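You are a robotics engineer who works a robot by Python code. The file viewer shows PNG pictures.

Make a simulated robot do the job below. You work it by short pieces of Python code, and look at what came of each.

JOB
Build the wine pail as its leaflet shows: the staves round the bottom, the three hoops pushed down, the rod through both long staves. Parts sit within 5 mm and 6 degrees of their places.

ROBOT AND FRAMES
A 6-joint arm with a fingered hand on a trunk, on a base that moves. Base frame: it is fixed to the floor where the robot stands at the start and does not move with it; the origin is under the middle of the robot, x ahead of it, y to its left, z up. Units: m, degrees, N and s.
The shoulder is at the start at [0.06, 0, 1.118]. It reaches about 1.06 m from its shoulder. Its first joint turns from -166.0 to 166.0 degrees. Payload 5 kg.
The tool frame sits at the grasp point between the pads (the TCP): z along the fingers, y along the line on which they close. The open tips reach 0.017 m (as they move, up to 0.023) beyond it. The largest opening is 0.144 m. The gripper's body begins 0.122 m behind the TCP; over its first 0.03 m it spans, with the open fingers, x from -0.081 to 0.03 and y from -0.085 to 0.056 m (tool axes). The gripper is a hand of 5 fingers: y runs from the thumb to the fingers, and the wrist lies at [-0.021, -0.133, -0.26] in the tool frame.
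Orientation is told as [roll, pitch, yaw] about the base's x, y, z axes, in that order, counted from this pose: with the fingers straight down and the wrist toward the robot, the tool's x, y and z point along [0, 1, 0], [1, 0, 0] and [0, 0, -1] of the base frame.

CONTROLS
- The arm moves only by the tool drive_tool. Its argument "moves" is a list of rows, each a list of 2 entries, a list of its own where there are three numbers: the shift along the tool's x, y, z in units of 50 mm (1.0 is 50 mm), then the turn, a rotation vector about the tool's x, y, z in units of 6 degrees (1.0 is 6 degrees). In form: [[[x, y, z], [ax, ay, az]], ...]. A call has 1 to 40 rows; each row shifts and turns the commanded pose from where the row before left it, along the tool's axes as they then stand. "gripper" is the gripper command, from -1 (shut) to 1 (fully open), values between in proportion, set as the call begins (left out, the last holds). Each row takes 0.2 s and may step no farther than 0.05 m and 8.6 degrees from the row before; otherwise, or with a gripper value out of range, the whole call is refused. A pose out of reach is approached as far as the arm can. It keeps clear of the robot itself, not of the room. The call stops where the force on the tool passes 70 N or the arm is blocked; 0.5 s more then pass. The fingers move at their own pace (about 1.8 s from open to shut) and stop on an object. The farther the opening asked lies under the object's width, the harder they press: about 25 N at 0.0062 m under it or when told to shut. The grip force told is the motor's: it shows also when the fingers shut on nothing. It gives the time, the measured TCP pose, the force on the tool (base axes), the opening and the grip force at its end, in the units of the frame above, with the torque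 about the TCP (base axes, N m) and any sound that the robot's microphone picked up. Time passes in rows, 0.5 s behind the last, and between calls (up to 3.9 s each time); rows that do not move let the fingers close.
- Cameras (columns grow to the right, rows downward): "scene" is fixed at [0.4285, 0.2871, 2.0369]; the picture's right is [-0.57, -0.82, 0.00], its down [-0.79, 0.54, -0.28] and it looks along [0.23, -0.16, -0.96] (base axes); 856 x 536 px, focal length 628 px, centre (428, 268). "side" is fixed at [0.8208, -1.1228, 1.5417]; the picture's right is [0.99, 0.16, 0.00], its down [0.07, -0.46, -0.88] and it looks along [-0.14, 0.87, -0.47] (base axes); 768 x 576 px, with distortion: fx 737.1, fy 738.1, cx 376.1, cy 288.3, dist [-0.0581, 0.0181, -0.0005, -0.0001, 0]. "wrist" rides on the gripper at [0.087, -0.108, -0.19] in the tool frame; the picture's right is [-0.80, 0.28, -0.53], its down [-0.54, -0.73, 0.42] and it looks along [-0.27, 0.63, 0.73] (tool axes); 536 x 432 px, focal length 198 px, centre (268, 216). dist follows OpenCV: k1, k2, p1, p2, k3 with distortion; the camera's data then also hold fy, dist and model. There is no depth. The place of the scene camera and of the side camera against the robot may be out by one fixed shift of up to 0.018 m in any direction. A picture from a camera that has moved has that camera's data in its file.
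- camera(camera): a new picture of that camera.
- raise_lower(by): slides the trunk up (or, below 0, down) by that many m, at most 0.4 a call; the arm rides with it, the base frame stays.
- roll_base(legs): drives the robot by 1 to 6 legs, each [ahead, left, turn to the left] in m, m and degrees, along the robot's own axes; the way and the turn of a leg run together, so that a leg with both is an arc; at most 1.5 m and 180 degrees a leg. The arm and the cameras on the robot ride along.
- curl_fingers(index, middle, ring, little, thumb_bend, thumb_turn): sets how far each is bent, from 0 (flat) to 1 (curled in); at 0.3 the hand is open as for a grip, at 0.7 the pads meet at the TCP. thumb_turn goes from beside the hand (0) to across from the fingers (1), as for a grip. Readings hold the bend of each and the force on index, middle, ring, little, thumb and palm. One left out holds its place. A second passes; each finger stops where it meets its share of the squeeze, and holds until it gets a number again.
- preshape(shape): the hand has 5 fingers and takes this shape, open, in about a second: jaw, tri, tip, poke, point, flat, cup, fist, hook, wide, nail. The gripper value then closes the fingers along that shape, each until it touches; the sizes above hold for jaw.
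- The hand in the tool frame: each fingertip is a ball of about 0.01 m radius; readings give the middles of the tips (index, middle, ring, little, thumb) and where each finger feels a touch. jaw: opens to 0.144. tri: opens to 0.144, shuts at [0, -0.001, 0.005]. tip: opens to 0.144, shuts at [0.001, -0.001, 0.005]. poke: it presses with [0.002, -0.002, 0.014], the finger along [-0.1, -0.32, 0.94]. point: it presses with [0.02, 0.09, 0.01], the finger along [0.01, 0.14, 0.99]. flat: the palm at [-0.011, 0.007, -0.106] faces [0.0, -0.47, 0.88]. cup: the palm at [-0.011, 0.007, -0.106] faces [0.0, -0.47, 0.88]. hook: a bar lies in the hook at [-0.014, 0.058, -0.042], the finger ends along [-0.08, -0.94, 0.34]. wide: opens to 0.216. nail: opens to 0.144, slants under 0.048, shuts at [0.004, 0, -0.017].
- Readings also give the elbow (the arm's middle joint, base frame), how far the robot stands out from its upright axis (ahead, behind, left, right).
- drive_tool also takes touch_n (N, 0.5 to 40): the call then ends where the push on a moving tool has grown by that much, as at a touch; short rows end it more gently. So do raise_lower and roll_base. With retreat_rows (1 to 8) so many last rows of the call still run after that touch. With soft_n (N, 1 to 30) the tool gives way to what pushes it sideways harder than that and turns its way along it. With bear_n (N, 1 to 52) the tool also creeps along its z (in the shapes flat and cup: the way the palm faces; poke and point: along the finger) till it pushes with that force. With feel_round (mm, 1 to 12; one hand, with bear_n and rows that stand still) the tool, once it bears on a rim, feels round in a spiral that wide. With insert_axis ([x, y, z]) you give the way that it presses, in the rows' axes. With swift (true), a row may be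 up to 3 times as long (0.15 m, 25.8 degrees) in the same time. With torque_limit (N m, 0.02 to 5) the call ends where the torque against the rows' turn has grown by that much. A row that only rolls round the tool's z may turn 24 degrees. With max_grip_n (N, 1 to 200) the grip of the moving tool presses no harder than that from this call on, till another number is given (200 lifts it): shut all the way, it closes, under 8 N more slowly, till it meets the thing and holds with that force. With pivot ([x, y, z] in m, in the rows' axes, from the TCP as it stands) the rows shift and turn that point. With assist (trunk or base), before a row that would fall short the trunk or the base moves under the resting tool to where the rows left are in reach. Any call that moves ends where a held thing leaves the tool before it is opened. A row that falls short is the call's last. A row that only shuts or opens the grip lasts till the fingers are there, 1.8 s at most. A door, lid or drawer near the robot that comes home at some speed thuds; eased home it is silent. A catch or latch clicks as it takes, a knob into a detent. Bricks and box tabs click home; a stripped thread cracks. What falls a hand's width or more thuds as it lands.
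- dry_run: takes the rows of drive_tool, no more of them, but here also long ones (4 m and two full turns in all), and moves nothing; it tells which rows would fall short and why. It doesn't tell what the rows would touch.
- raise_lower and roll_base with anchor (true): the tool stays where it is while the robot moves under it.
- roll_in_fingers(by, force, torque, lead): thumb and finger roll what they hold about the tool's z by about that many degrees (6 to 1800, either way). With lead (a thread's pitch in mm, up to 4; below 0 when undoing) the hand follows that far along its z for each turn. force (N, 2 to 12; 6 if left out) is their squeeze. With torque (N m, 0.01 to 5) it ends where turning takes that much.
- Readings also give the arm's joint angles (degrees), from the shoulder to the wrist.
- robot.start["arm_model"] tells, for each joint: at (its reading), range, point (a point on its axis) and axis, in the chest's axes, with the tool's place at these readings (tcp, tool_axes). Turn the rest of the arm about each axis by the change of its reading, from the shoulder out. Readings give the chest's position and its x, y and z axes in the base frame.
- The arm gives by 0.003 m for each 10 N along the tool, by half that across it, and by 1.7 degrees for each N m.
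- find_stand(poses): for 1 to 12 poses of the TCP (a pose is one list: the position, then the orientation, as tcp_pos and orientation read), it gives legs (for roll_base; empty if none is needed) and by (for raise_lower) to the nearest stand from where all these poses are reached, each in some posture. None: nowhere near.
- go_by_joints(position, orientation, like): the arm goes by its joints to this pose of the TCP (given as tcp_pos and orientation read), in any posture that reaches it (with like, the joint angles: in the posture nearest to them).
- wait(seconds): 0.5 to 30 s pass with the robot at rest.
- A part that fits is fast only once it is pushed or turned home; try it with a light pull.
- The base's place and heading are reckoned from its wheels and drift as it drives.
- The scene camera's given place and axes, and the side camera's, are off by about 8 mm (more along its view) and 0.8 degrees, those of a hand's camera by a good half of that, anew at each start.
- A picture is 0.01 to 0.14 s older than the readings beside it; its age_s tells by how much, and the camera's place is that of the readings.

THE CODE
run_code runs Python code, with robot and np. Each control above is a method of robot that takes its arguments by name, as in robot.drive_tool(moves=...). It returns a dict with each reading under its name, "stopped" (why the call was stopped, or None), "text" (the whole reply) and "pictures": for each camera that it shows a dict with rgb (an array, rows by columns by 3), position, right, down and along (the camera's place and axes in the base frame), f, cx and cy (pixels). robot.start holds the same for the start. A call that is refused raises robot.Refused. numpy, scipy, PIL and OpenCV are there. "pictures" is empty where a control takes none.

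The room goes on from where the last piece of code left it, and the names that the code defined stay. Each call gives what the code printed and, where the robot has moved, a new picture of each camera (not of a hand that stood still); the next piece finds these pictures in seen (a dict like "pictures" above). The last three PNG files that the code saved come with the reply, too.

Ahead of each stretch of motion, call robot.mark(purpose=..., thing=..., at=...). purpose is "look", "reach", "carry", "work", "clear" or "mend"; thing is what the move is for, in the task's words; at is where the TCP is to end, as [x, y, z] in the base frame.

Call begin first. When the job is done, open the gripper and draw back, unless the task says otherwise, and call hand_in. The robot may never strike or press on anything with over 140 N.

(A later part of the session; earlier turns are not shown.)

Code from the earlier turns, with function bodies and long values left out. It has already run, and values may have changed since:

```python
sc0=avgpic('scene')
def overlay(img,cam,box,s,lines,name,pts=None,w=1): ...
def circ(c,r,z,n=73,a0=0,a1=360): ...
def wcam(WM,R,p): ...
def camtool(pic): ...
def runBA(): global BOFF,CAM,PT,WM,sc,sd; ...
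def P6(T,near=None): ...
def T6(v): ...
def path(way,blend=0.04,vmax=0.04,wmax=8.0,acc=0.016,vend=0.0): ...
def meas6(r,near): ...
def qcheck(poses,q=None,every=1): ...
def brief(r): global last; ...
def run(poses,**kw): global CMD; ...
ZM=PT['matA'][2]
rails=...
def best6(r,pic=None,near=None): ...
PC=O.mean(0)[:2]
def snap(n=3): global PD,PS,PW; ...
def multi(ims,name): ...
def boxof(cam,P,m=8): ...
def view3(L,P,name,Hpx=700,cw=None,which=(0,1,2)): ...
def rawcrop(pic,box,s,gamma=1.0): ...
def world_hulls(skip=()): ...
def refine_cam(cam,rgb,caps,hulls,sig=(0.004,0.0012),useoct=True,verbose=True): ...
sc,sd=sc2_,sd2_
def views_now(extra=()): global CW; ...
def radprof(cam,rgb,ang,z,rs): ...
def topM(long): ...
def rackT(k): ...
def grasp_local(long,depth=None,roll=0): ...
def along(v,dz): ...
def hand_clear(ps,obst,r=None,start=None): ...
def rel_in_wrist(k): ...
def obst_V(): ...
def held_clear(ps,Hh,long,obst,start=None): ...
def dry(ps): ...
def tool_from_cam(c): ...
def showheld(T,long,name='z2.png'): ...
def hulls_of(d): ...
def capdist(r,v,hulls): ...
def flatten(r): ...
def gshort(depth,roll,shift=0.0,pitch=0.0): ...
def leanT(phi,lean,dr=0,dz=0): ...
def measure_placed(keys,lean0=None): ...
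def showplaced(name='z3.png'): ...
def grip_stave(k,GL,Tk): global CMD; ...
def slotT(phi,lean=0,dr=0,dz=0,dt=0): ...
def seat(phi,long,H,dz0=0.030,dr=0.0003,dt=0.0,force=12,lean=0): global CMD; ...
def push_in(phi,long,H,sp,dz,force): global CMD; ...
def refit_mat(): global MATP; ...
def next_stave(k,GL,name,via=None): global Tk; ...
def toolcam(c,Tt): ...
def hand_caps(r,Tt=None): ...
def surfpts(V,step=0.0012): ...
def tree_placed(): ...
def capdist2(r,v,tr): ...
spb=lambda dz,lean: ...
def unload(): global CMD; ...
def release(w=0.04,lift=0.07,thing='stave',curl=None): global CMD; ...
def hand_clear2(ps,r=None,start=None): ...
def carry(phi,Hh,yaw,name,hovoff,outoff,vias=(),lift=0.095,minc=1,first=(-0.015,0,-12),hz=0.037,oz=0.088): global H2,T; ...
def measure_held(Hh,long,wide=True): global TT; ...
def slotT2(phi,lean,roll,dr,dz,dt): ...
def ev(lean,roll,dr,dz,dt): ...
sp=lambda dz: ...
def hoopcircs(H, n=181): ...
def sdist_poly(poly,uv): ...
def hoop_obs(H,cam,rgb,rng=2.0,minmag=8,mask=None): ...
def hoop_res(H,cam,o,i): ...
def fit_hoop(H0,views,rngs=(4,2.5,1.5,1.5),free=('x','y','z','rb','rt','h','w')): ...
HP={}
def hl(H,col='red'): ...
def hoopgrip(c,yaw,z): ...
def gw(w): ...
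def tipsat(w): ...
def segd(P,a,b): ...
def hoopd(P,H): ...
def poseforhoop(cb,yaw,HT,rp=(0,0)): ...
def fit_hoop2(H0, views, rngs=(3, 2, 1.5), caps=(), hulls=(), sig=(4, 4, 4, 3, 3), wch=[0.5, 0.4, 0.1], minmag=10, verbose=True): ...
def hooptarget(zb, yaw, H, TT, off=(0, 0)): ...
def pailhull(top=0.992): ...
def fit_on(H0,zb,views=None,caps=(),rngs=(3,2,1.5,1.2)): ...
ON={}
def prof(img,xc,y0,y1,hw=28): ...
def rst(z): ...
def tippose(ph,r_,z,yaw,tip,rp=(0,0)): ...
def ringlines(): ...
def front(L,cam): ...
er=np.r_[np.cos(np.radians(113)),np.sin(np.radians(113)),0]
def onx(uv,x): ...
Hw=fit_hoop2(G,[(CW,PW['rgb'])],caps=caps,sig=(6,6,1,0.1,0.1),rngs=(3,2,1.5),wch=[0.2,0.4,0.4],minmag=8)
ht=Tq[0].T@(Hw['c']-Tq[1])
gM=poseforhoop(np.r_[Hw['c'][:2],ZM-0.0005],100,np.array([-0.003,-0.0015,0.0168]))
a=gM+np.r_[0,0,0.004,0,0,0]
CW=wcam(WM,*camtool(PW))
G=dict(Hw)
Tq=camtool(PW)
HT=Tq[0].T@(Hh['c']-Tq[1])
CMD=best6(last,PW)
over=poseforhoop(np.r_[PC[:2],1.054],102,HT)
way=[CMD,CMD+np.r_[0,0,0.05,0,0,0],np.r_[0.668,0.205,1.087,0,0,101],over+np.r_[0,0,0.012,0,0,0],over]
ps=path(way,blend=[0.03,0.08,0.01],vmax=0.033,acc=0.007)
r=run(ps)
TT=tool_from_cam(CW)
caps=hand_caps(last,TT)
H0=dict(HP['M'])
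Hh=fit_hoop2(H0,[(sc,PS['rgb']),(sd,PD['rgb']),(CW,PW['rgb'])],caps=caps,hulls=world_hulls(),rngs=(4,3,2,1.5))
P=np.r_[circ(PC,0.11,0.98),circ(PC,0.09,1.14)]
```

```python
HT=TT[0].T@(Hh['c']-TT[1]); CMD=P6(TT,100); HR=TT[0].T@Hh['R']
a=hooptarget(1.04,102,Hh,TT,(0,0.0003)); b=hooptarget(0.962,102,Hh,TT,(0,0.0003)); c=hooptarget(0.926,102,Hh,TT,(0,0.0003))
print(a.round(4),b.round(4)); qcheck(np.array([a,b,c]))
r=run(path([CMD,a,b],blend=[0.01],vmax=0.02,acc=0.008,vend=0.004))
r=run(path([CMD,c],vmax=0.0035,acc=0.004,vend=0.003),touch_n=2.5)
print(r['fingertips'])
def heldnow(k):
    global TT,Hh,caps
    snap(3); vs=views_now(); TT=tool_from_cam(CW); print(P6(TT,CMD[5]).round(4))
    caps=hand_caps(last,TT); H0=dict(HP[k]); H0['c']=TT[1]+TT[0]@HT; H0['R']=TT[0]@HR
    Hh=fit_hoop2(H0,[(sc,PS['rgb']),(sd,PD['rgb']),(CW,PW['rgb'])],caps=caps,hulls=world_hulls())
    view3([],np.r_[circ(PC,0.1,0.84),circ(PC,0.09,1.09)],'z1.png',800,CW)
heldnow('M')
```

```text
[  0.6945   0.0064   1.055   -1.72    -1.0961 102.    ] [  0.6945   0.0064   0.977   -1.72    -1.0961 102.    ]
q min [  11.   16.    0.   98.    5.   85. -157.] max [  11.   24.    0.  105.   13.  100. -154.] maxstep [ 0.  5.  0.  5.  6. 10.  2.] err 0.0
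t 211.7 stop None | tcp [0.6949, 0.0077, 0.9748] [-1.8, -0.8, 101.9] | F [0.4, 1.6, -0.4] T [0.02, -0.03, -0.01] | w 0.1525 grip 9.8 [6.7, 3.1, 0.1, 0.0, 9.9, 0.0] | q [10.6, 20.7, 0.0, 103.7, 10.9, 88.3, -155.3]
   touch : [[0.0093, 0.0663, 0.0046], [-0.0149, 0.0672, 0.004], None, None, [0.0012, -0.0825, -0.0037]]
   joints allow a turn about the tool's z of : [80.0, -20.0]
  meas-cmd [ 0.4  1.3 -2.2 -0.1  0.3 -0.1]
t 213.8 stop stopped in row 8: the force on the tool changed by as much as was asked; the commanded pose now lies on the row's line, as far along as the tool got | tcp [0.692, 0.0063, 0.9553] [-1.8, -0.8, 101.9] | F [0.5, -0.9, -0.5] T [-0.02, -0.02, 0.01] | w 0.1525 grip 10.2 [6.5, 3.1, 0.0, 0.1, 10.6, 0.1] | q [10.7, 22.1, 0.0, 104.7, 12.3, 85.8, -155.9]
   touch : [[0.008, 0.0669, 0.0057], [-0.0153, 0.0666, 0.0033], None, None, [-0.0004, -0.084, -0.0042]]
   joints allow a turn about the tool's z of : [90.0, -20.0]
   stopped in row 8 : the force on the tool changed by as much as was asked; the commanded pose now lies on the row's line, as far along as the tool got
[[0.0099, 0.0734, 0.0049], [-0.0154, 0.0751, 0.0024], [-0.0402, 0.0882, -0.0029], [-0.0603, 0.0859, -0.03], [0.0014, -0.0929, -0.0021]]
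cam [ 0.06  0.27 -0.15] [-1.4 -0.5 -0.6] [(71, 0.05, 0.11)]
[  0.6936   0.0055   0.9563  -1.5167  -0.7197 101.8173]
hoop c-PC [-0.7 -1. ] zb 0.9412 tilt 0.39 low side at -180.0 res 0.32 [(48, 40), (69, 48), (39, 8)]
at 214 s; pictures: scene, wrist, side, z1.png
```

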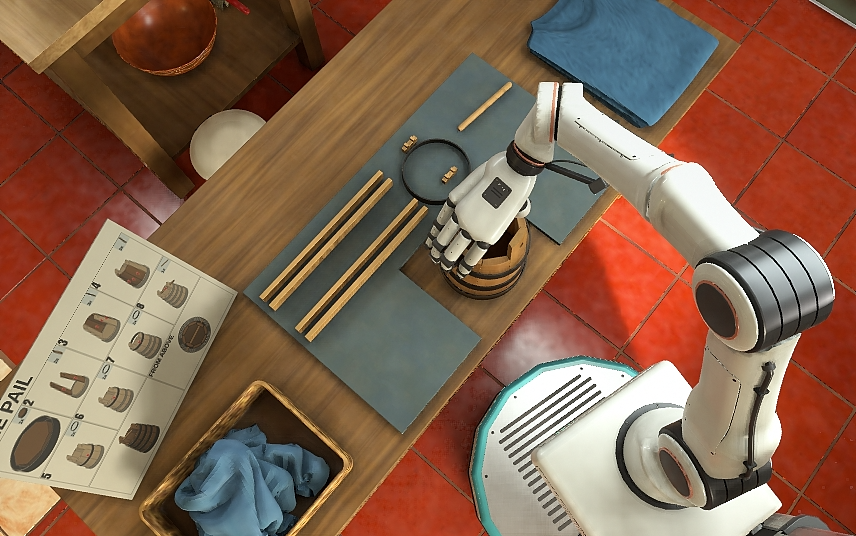

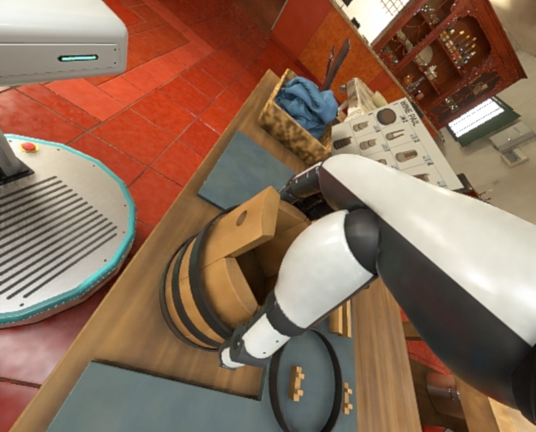

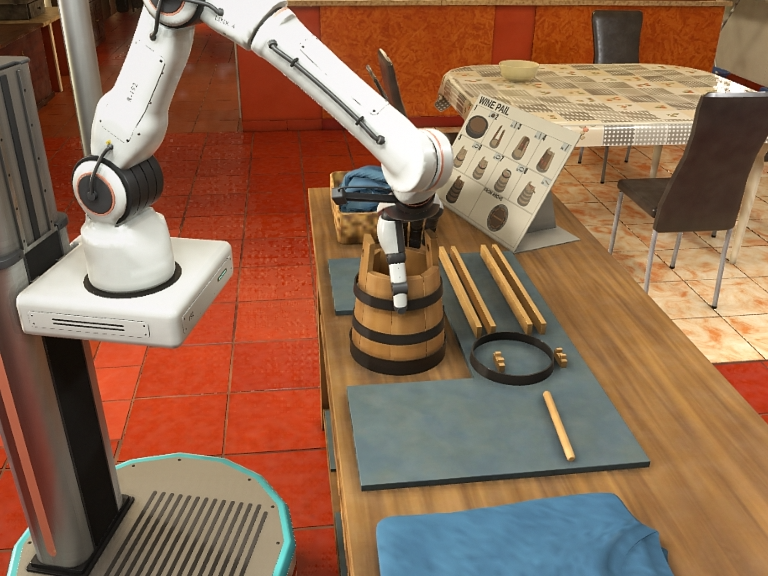

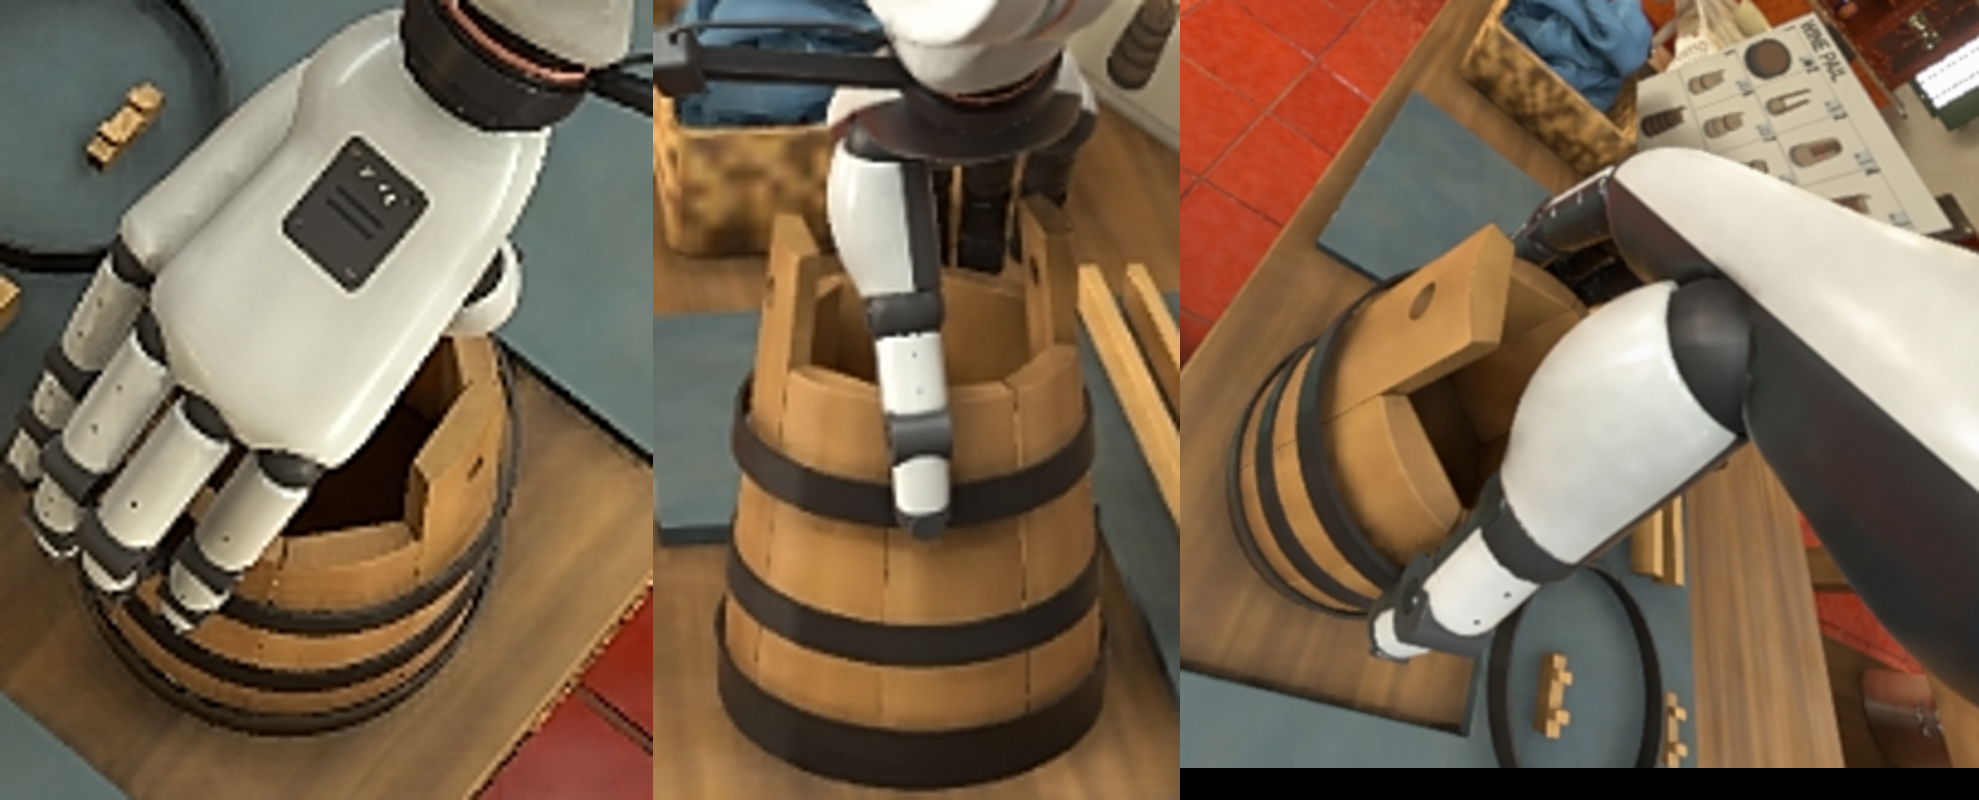

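View /workdir/runs/start0/z1.png

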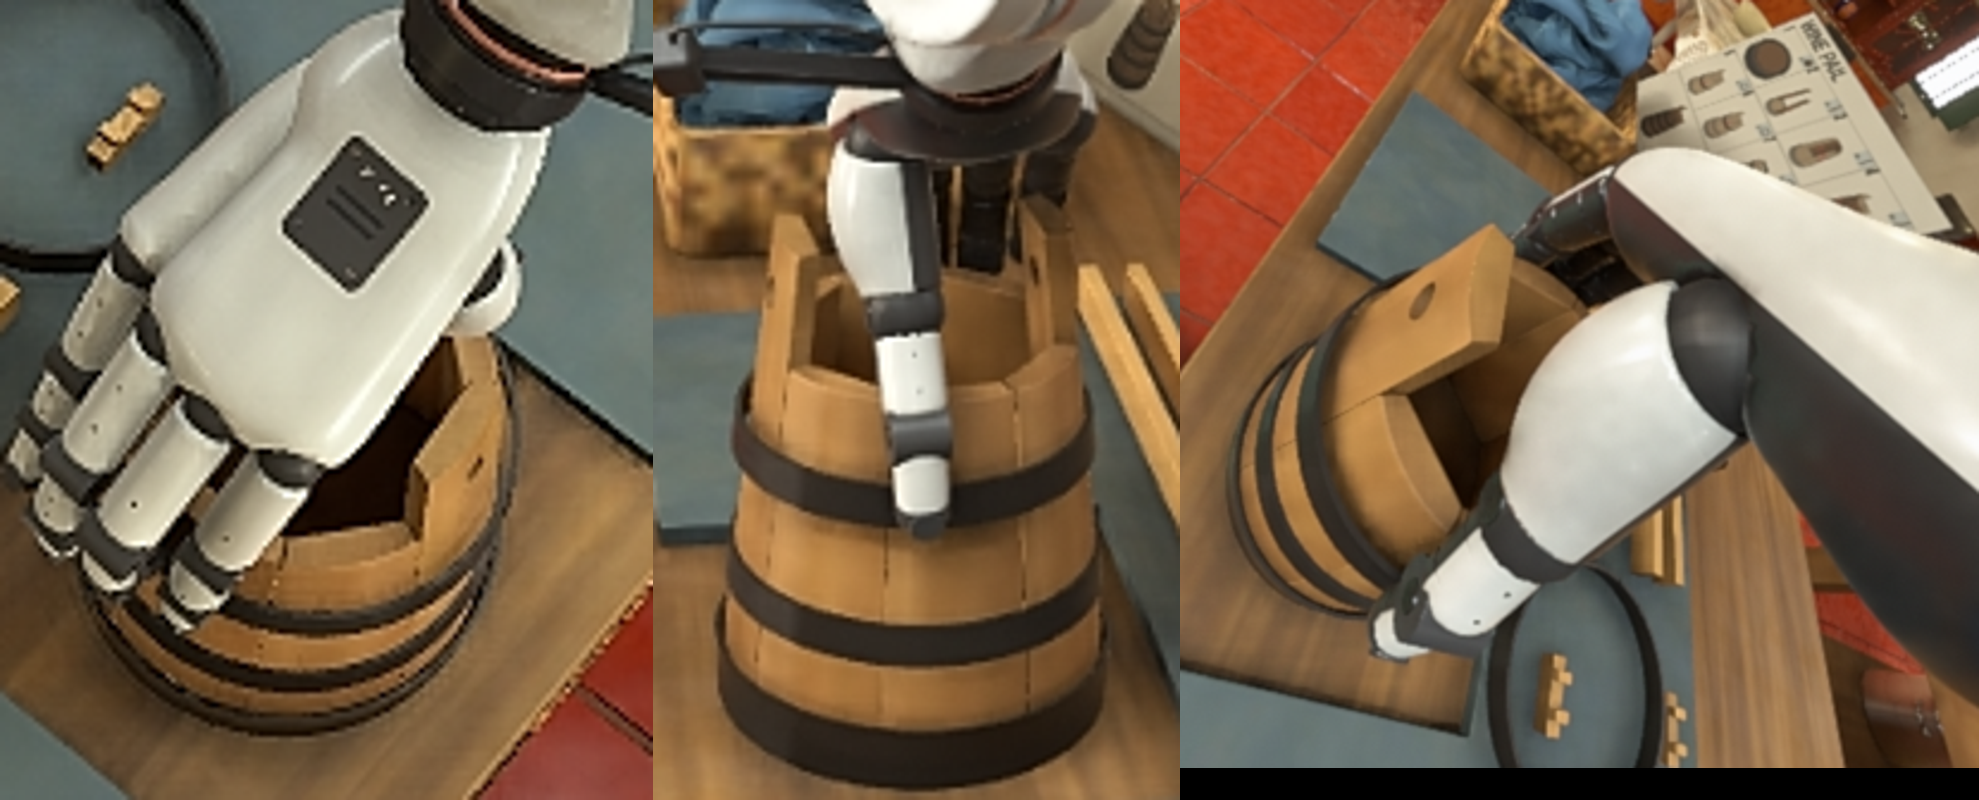

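```python
CMD=P6(TT,100)
top=CMD.copy(); top[2]=1.018; top[3:5]=0
robot.mark(purpose='clear',thing='middle hoop',at=list(top[:3]))
ps=np.r_[[CMD,CMD,CMD],path([CMD,top],vmax=0.025,acc=0.01,vend=0.01)]
r=run(ps,gripper=gw(0.172)); print(r['fingertips'])
snap(6); vs=views_now(); TT=tool_from_cam(CW); print(P6(TT,100).round(4)); caps=hand_caps(last,TT)
ON['M']=fit_on(HP['M'],0.922,caps=caps); _=fit_on(HP['M'],0.922,[(sd,PD['rgb'])],caps=caps); ON['L']=fit_on(HP['L'],0.877,caps=caps);_=fit_on(HP['L'],0.877,[(sd,PD['rgb'])],caps=caps)
P=np.r_[circ(PC,0.1,0.82),circ(PC,0.07,1.05)]
view3([],P,'z1.png',850,CW)
```

```text
t 217.1 stop None | tcp [0.6927, 0.0082, 1.0175] [-0.7, -0.1, 101.9] | F [-0.4, 0.1, 0.2] T [-0.01, 0.01, -0.03] | w 0.1725 grip 0.1 [0.1, 0.0, 0.1, 0.1, 0.0, 0.0] | q [10.0, 18.0, 0.0, 100.8, 6.8, 94.2, -152.9]
   joints allow a turn about the tool's z of : [80.0, -20.0]
  meas-cmd [-0.9  2.7 -0.5 -0.7 -0.1  0.1]
[[0.0092, 0.0959, -0.004], [-0.0158, 0.0964, -0.0042], [-0.039, 0.0971, -0.009], [-0.0614, 0.0946, -0.0353], [0.0006, -0.0966, -0.0052]]
cam [-0.01  0.11 -0.14] [-0.9 -0.4  0.5] [(72, -0.0, 0.07)]
[  0.6939   0.0072   1.0175  -0.5542  -0.1871 101.877 ]
hoop c-PC [0.5 1.1] zb 0.9183 tilt 0.38 low side at 20.0 res 0.19 [41, 38, 74, 76, 34, 37]
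hoop c-PC [0. 0.] zb 0.9188 tilt 0.63 low side at 19.0 res 0.15 [74, 76]
hoop c-PC [0.2 1. ] zb 0.8765 tilt 0.77 low side at -44.0 res 0.15 [44, 42, 75, 76, 26, 31]
hoop c-PC [0. 0.] zb 0.8765 tilt 0.64 low side at -13.0 res 0.11 [75, 76]
at 217 s; pictures: scene, wrist, side
```

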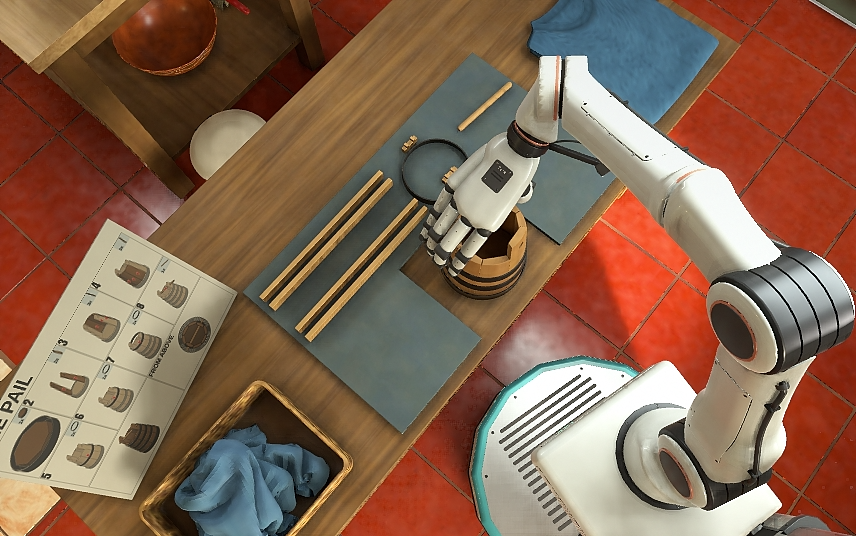

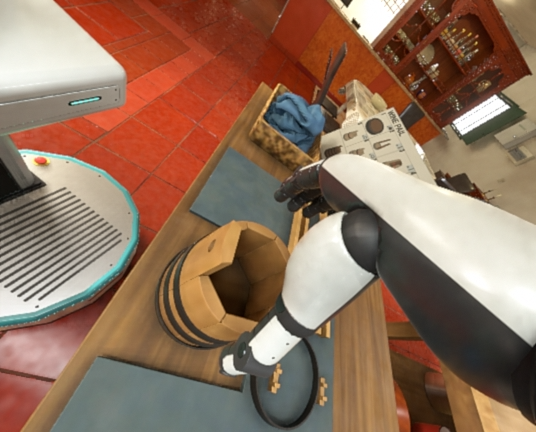

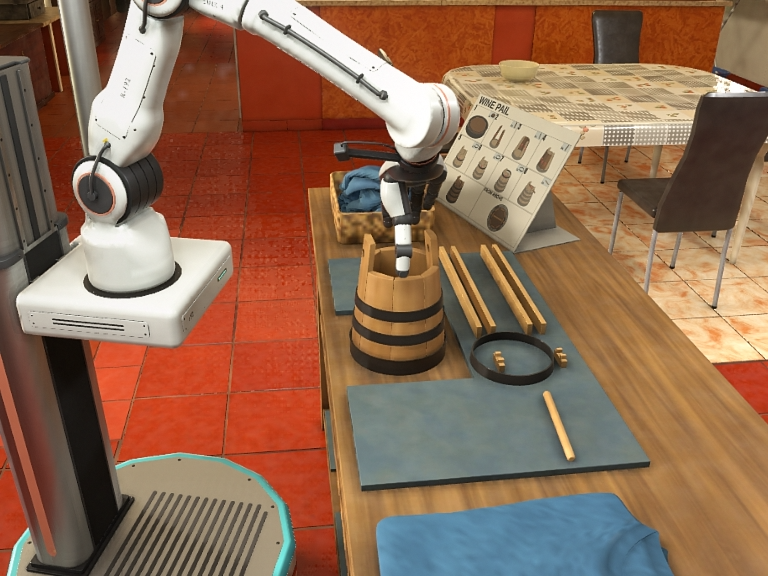

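```python
from scipy.spatial import HalfspaceIntersection
from scipy.optimize import linprog
def hverts(E):
    res=linprog([0,0,0,-1],A_ub=np.c_[E[:,:3],np.ones(len(E))],b_ub=-E[:,3],bounds=[(None,None)]*4); V=HalfspaceIntersection(E,res.x[:3]).intersections
    return np.unique(V.round(5),axis=0)
RV=[hverts(E) for E in rails]
cS=HP['S']['c']
for V in RV:
    k=np.argsort(np.linalg.norm(V[:,:2]-cS[:2],axis=1))[:4]; d=V[k,:2]-cS[:2]; print(np.linalg.norm(d,axis=1).round(3),np.degrees(np.arctan2(d[:,1],d[:,0])).round(),V[k,2].round(3))
U=np.array([np.cos(np.radians(15.8)),np.sin(np.radians(15.8)),0]); Vv=np.array([-U[1],U[0],0])
def boxV(c,a,b,z0,z1): return np.array([np.r_[c[:2],0]+i*a*U+j*b*Vv+[0,0,z] for z in (z0,z1) for i,j in((-1,-1),(1,-1),(1,1),(-1,1))])
def boxL(V,col='red'): return [(V[[0,1,2,3,0]],col),(V[[4,5,6,7,4]],col)]+[(V[[i,i+4]],col) for i in range(4)]
B2=boxV(np.array([0.9865,-0.006]),0.005,0.022,ZM,ZM+0.02); B1=boxV(np.array([0.877,-0.037]),0.005,0.022,ZM,ZM+0.02)
Lr=boxL(B1)+boxL(B2)+[([a,b],'lime') for V in RV for i,a in enumerate(V) for b in V[i+1:] if np.sum(np.abs(np.array([(a-b)@U,(a-b)@Vv,a[2]-b[2]]))>0.004)==1]
P=np.r_[circ(cS,0.13,ZM),circ(cS,0.13,0.86)]
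multi([overlay(sc0['rgb'],sc,boxof(sc,P),7,Lr,None),overlay(PD['rgb'],sd,boxof(sd,P),7,Lr,None)],'z2.png')
```

```text
[0.083 0.083 0.088 0.088] [131. 131. 136. 136.] [0.83  0.856 0.83  0.856]
[0.091 0.091 0.097 0.097] [73. 73. 68. 68.] [0.856 0.83  0.856 0.83 ]
[0.077 0.077 0.079 0.079] [116. 116. 122. 122.] [0.83  0.856 0.83  0.856]
[0.105 0.105 0.112 0.112] [62. 62. 59. 59.] [0.856 0.83  0.856 0.83 ]
at 217 s; pictures: none, as the robot has not moved
```

View /workdir/runs/start0/z2.png

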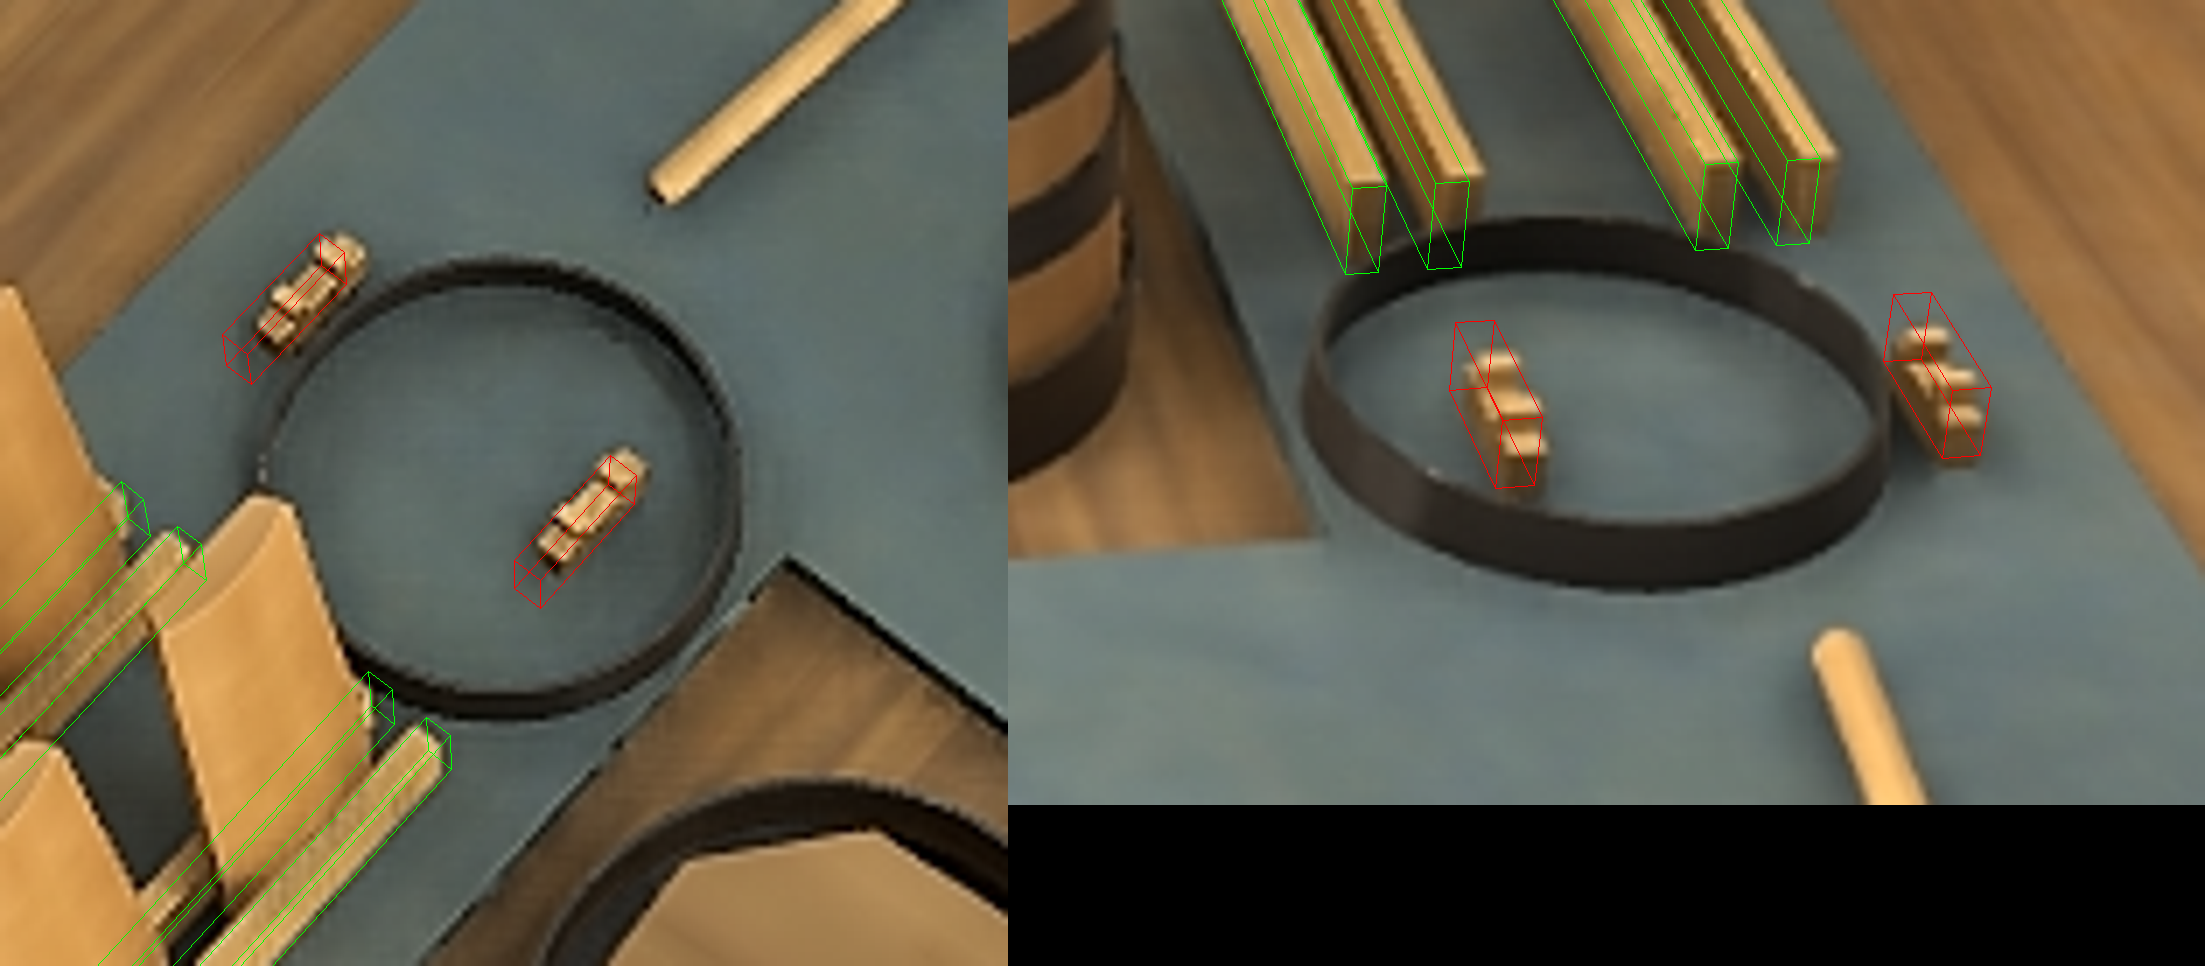

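View /workdir/runs/start0/z1.png

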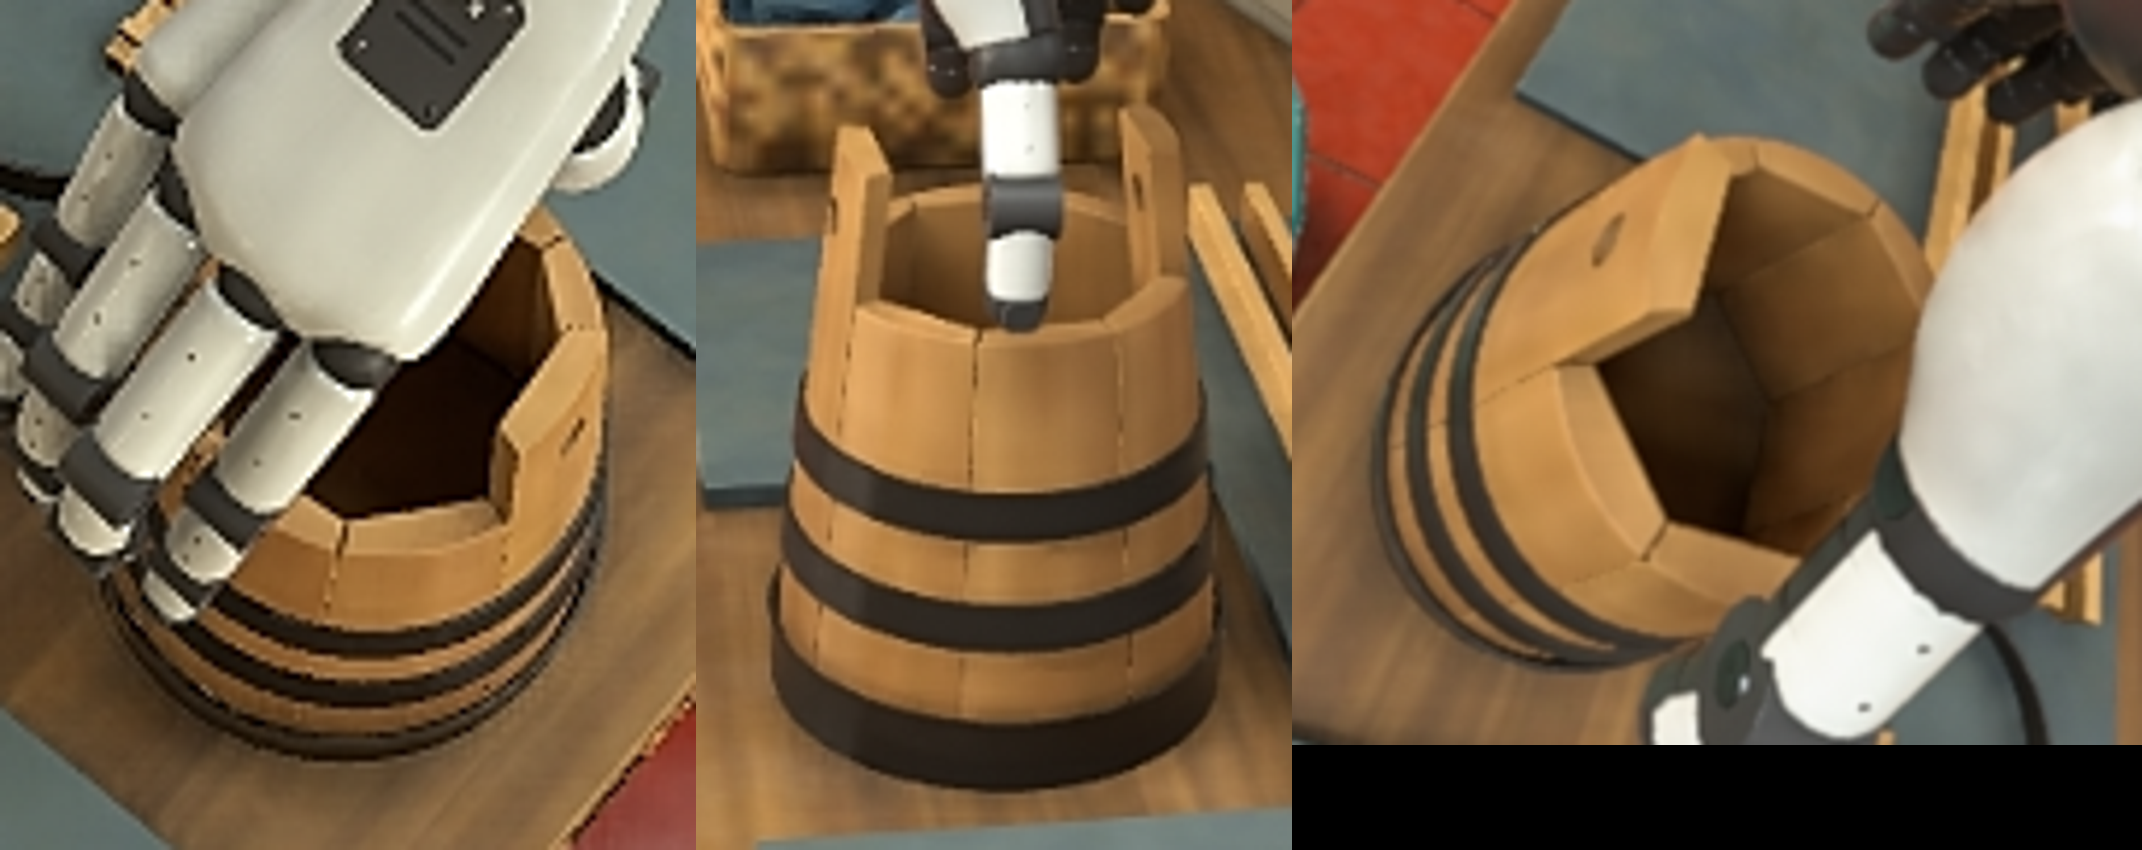

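```python
th=np.array(last['fingertips'][4]); CMD=best6(last,PW)
pre=tippose(113,rst(0.960)+0.0101+0.0045,0.960,100,th)
way=[CMD,tippose(113,0.089,1.022,100,th),pre]
ps=path(way,blend=[0.025],vmax=0.035,acc=0.012,vend=0.003); print(len(ps)); Q=qcheck(ps)
d=hand_clear2(ps)
a=tippose(113,rst(0.950)+0.0101+0.0012,0.950,100,th); b=tippose(113,rst(0.944)+0.0101+0.001,0.944,100,th); c=b+np.r_[0,0,-0.010,0,0,0]
robot.mark(purpose='reach',thing='middle hoop',at=list(b[:3]))
r=run(ps)
CMD=(CMD+meas6(r,100))/2
robot.mark(purpose='work',thing='middle hoop',at=list(b[:3]+[0,0,-0.004]))
r=run(np.r_[path([CMD,a],vmax=0.004,acc=0.004,vend=0.003),path([a,b,c],blend=[0.001],vmax=0.002,acc=0.003,vend=0.002)],touch_n=10)
print(r['fingertips'][4])
snap(5); CW=wcam(WM,*camtool(PW)); caps=hand_caps(last,T6(best6(last,PW))); H=fit_on(HP['M'],0.9185,[(sc,PS['rgb']),(sd,PD['rgb'])],caps=caps)
multi([rawcrop(PW,(150,310,300,420),7,0.7),rawcrop(PD,(340,260,460,385),6)],'z1.png')
```

```text
9
q min [  -9.   11.    0.  101.    7.   71. -152.] max [   9.   18.    0.  114.   25.   94. -135.] maxstep [4. 2. 0. 2. 3. 5. 4.] err 0.0
hand [22 19 20 24 21 17  8  5  3] th1
t 219.3 stop None | tcp [0.6473, 0.1699, 0.9544] [0.7, 0.0, 100.2] | F [-0.3, 0.3, 0.1] T [-0.01, 0.02, 0.0] | w 0.1725 grip 0.0 [0.1, 0.1, 0.1, 0.0, 0.0, 0.0] | q [-8.7, 16.4, 0.0, 113.2, 23.9, 71.4, -136.7]
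   joints allow a turn about the tool's z of : [60.0, -40.0]
  meas-cmd [-1.3 -3.6 -0.4  0.7  0.   0.2]
t 222.1 stop stopped in row 11: the force on the tool changed by as much as was asked; the commanded pose now lies on the row's line, as far along as the tool got | tcp [0.6483, 0.1719, 0.9381] [-0.4, 1.3, 99.9] | F [-0.2, 2.1, 4.7] T [-0.41, -0.05, -0.06] | w 0.1727 grip 0.1 [0.0, 0.0, 0.0, 0.0, 4.6, 0.0] | q [-9.4, 17.2, 0.0, 114.1, 25.2, 67.7, -136.4]
   touch : [None, None, None, None, [-0.0051, -0.1065, 0.0038]]
   joints allow a turn about the tool's z of : [60.0, -40.0]
   stopped in row 11 : the force on the tool changed by as much as was asked; the commanded pose now lies on the row's line, as far along as the tool got
[0.0021, -0.0967, -0.0056]
hoop c-PC [-0.   0.1] zb 0.9186 tilt 0.66 low side at 33.0 res 0.14 [18, 15, 74, 76]
at 222 s; pictures: scene, wrist, side, z1.png
```

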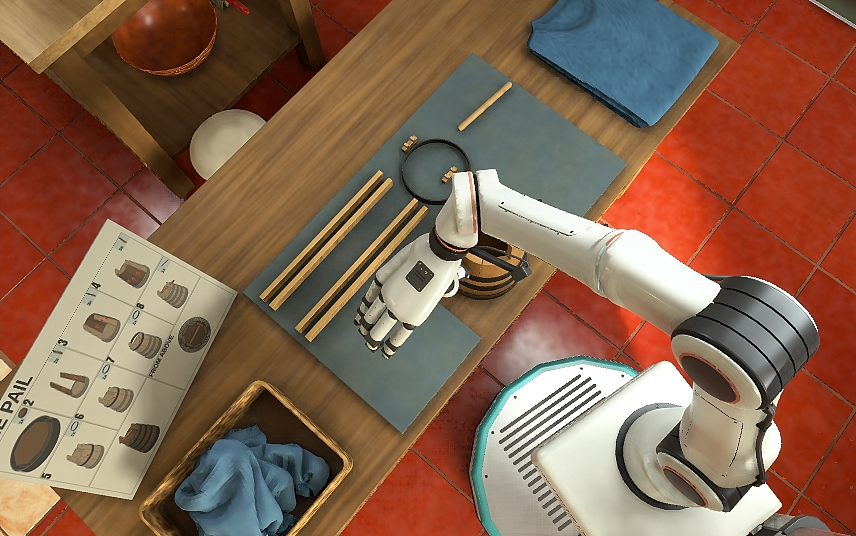

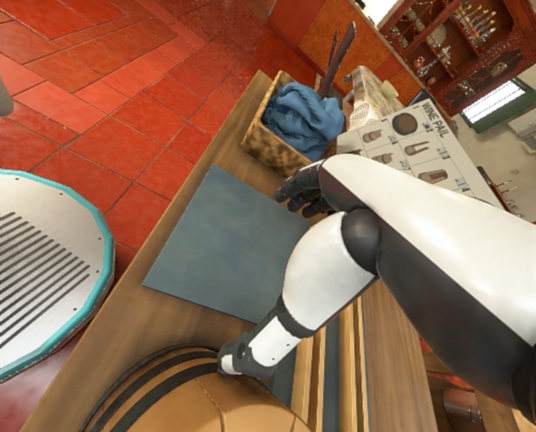

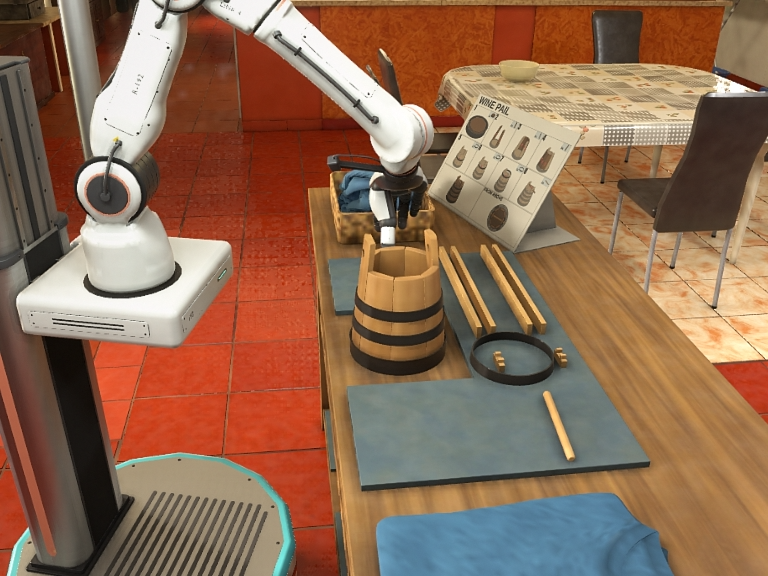

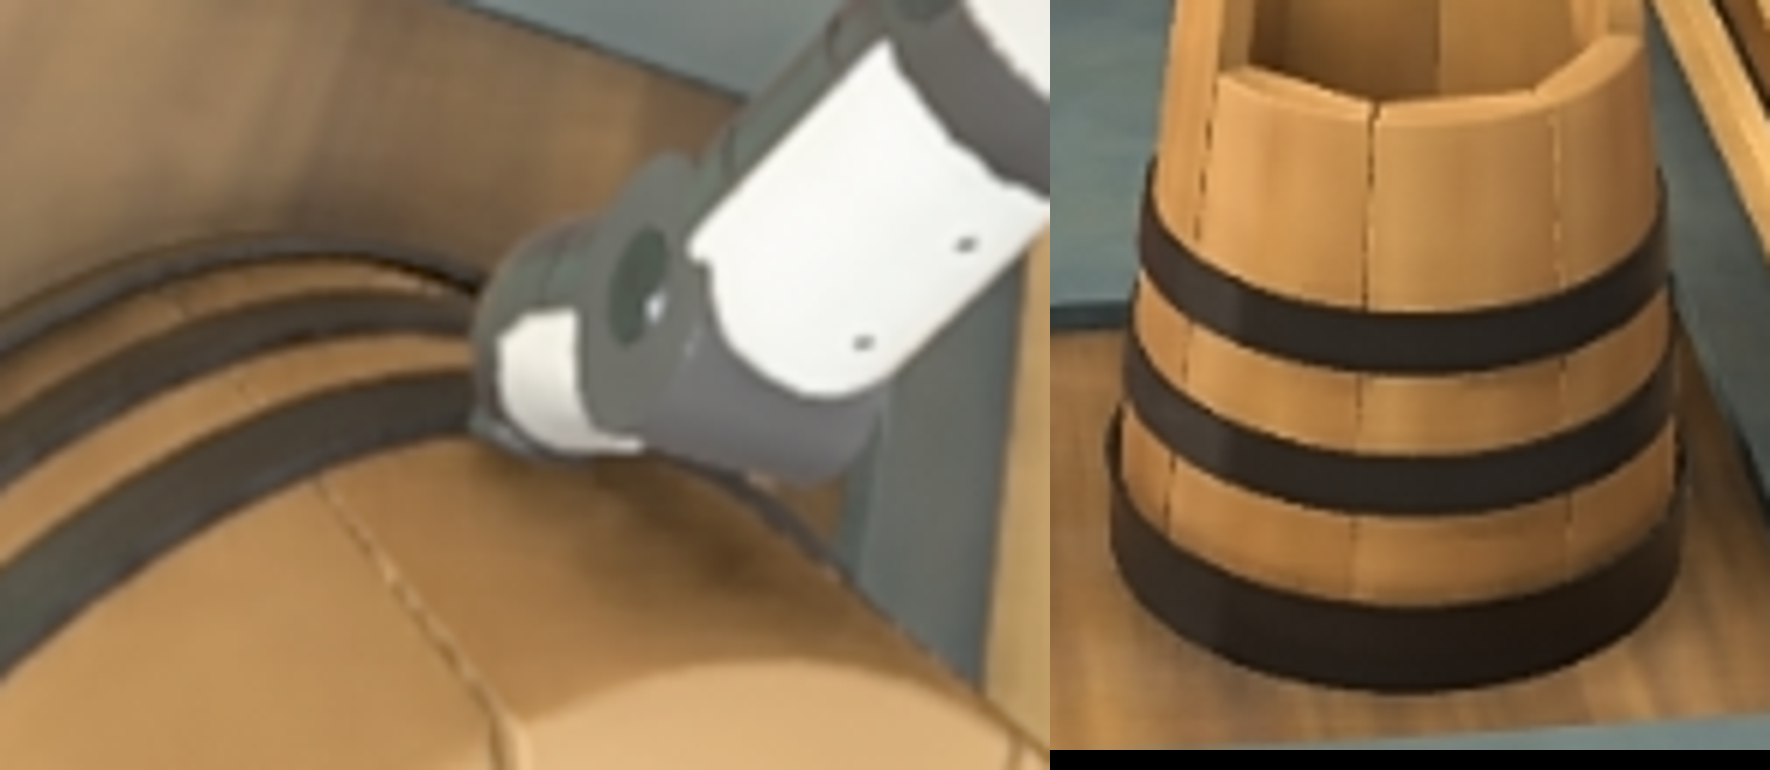

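```python
ON['M']=H
H2=fit_hoop(HP['S'],[(sc,PS['rgb']),(sd,PD['rgb'])],free=('x','y'),rngs=(3,1.5)); cS=HP['S']['c']
CMD=meas6(last,100)+np.r_[0,0,-0.0015,0,-0.8,0]
HT0=np.array([-0.003,-0.004,0.0185])
gS=poseforhoop(cS,92,HT0); hov=gS+np.r_[0,0,0.031,0,0,0]
way=[CMD,CMD+np.r_[er*0.012+[0,0,0.008],0,0,0],np.r_[0.80,0.205,0.945,0,0,97],np.r_[gS[:2],0.90,0,0,92],hov]
ps=path(way,blend=[0.008,0.08,0.02],vmax=0.04,acc=0.012); print(len(ps)); qcheck(ps); d=hand_clear2(ps)
assert d[2:].min()>10
robot.mark(purpose='reach',thing='smallest hoop',at=list(gS[:3]))
r=run(ps,gripper=gw(0.158)); print(r['fingertips'],r['bend'])
r=robot.curl_fingers(ring=0.08,little=0.1); brief(r); print(r['fingertips'],r['bend'])
snap(3); CW=wcam(WM,*camtool(PW)); caps=hand_caps(last,camtool(PW))
Hw=fit_hoop2(HP['S'],[(CW,PW['rgb'])],caps=caps,sig=(6,6,3,0.1,0.1),rngs=(4,2,1.5),wch=[0.2,0.4,0.4],minmag=8); print((Hw['c']-cS).round(4))
vs=views_now(); TT=tool_from_cam(CW); print(P6(TT,92).round(4),P6(camtool(PW),92).round(4))
view3(hl(HP['S']),np.r_[circ(cS,0.125,ZM),circ(cS,0.11,0.9)],'z1.png',750,CW)
```

```text
{'c': [902.0, -27.1, 829.5], 'rb': 72.0, 'rt': 70.2, 'h': 18.0, 'w': 0.7} rms 0.19
14
q min [ -10.   17.    0.   54.    8.   68. -142.] max [  10.   59.    0.  115.   26.   95. -131.] maxstep [3. 5. 0. 8. 2. 3. 2.] err 0.0
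hand [  5   8   9  16  31  46  56  63  67  75  90  97 101 101] th1
Traceback (most recent call last):
  File "code117", line 8, in <module>
    assert d[2:].min()>10
           ^^^^^^^^^^^^^^
AssertionError
at 222 s; pictures: none, as the robot has not moved
```

```python
robot.mark(purpose='reach',thing='smallest hoop',at=list(gS[:3]))
r=run(ps,gripper=gw(0.158)); print(r['fingertips'],r['bend'])
r=robot.curl_fingers(ring=0.08,little=0.1); brief(r); print(r['fingertips'],r['bend'])
snap(3); CW=wcam(WM,*camtool(PW)); caps=hand_caps(last,camtool(PW))
Hw=fit_hoop2(HP['S'],[(CW,PW['rgb'])],caps=caps,sig=(6,6,3,0.1,0.1),rngs=(4,2,1.5),wch=[0.2,0.4,0.4],minmag=8); print((Hw['c']-cS).round(4))
vs=views_now(); TT=tool_from_cam(CW); print(P6(TT,92).round(4),P6(camtool(PW),92).round(4))
view3(hl(HP['S']),np.r_[circ(cS,0.125,ZM),circ(cS,0.11,0.9)],'z1.png',750,CW)
```

```text
t 225.5 stop None | tcp [0.9, -0.0225, 0.8777] [0.6, -0.5, 92.0] | F [-0.1, 0.7, -0.4] T [0.01, -0.02, -0.03] | w 0.1568 grip 0.1 [0.0, 0.0, 0.0, 0.1, 0.0, 0.1] | q [10.4, 59.5, 0.0, 53.8, 8.7, 94.8, -142.3]
   joints allow a turn about the tool's z of : [80.0, -20.0]
  meas-cmd [ 1.3  0.7 -1.3  0.6 -0.5  0. ]
[[0.0089, 0.0879, 0.0013], [-0.0156, 0.088, 0.0025], [-0.0392, 0.0899, -0.0039], [-0.0614, 0.0859, -0.0315], [0.0007, -0.0908, -0.001]] [0.28, 0.28, 0.27, 0.25, 0.38, 0.97]
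t 226.8 stop None | tcp [0.9, -0.0223, 0.8778] [0.5, -0.5, 92.0] | F [0.5, 0.0, 0.7] T [-0.03, 0.01, -0.02] | w 0.1636 grip 0.1 [0.0, 0.1, 0.0, 0.1, 0.1, 0.0] | q [10.4, 59.5, 0.0, 53.9, 8.7, 94.7, -142.3]
   mean force : [-0.12, 0.26, -0.09]
[[0.0089, 0.0879, 0.0013], [-0.0156, 0.088, 0.0025], [-0.0446, 0.1211, -0.0192], [-0.0697, 0.0972, -0.0386], [0.0007, -0.0908, -0.001]] [0.28, 0.28, 0.11, 0.12, 0.09, 1.0]
hoop c-PC [207.3 -27. ] zb 0.8303 tilt 0.67 low side at -94.0 res 0.26 [(72, 49)]
[ 0.0036 -0.0004  0.0008]
cam [ 0.06  0.15 -0.13] [-2.8  0.3 -0.8] [(47, 0.08, 0.26)]
[ 0.8995 -0.024   0.8766  0.5075 -0.5618 92.0429] [ 0.9027 -0.0238  0.8778  0.3319 -0.6568 92.1065]
at 227 s; pictures: scene, wrist, side
```

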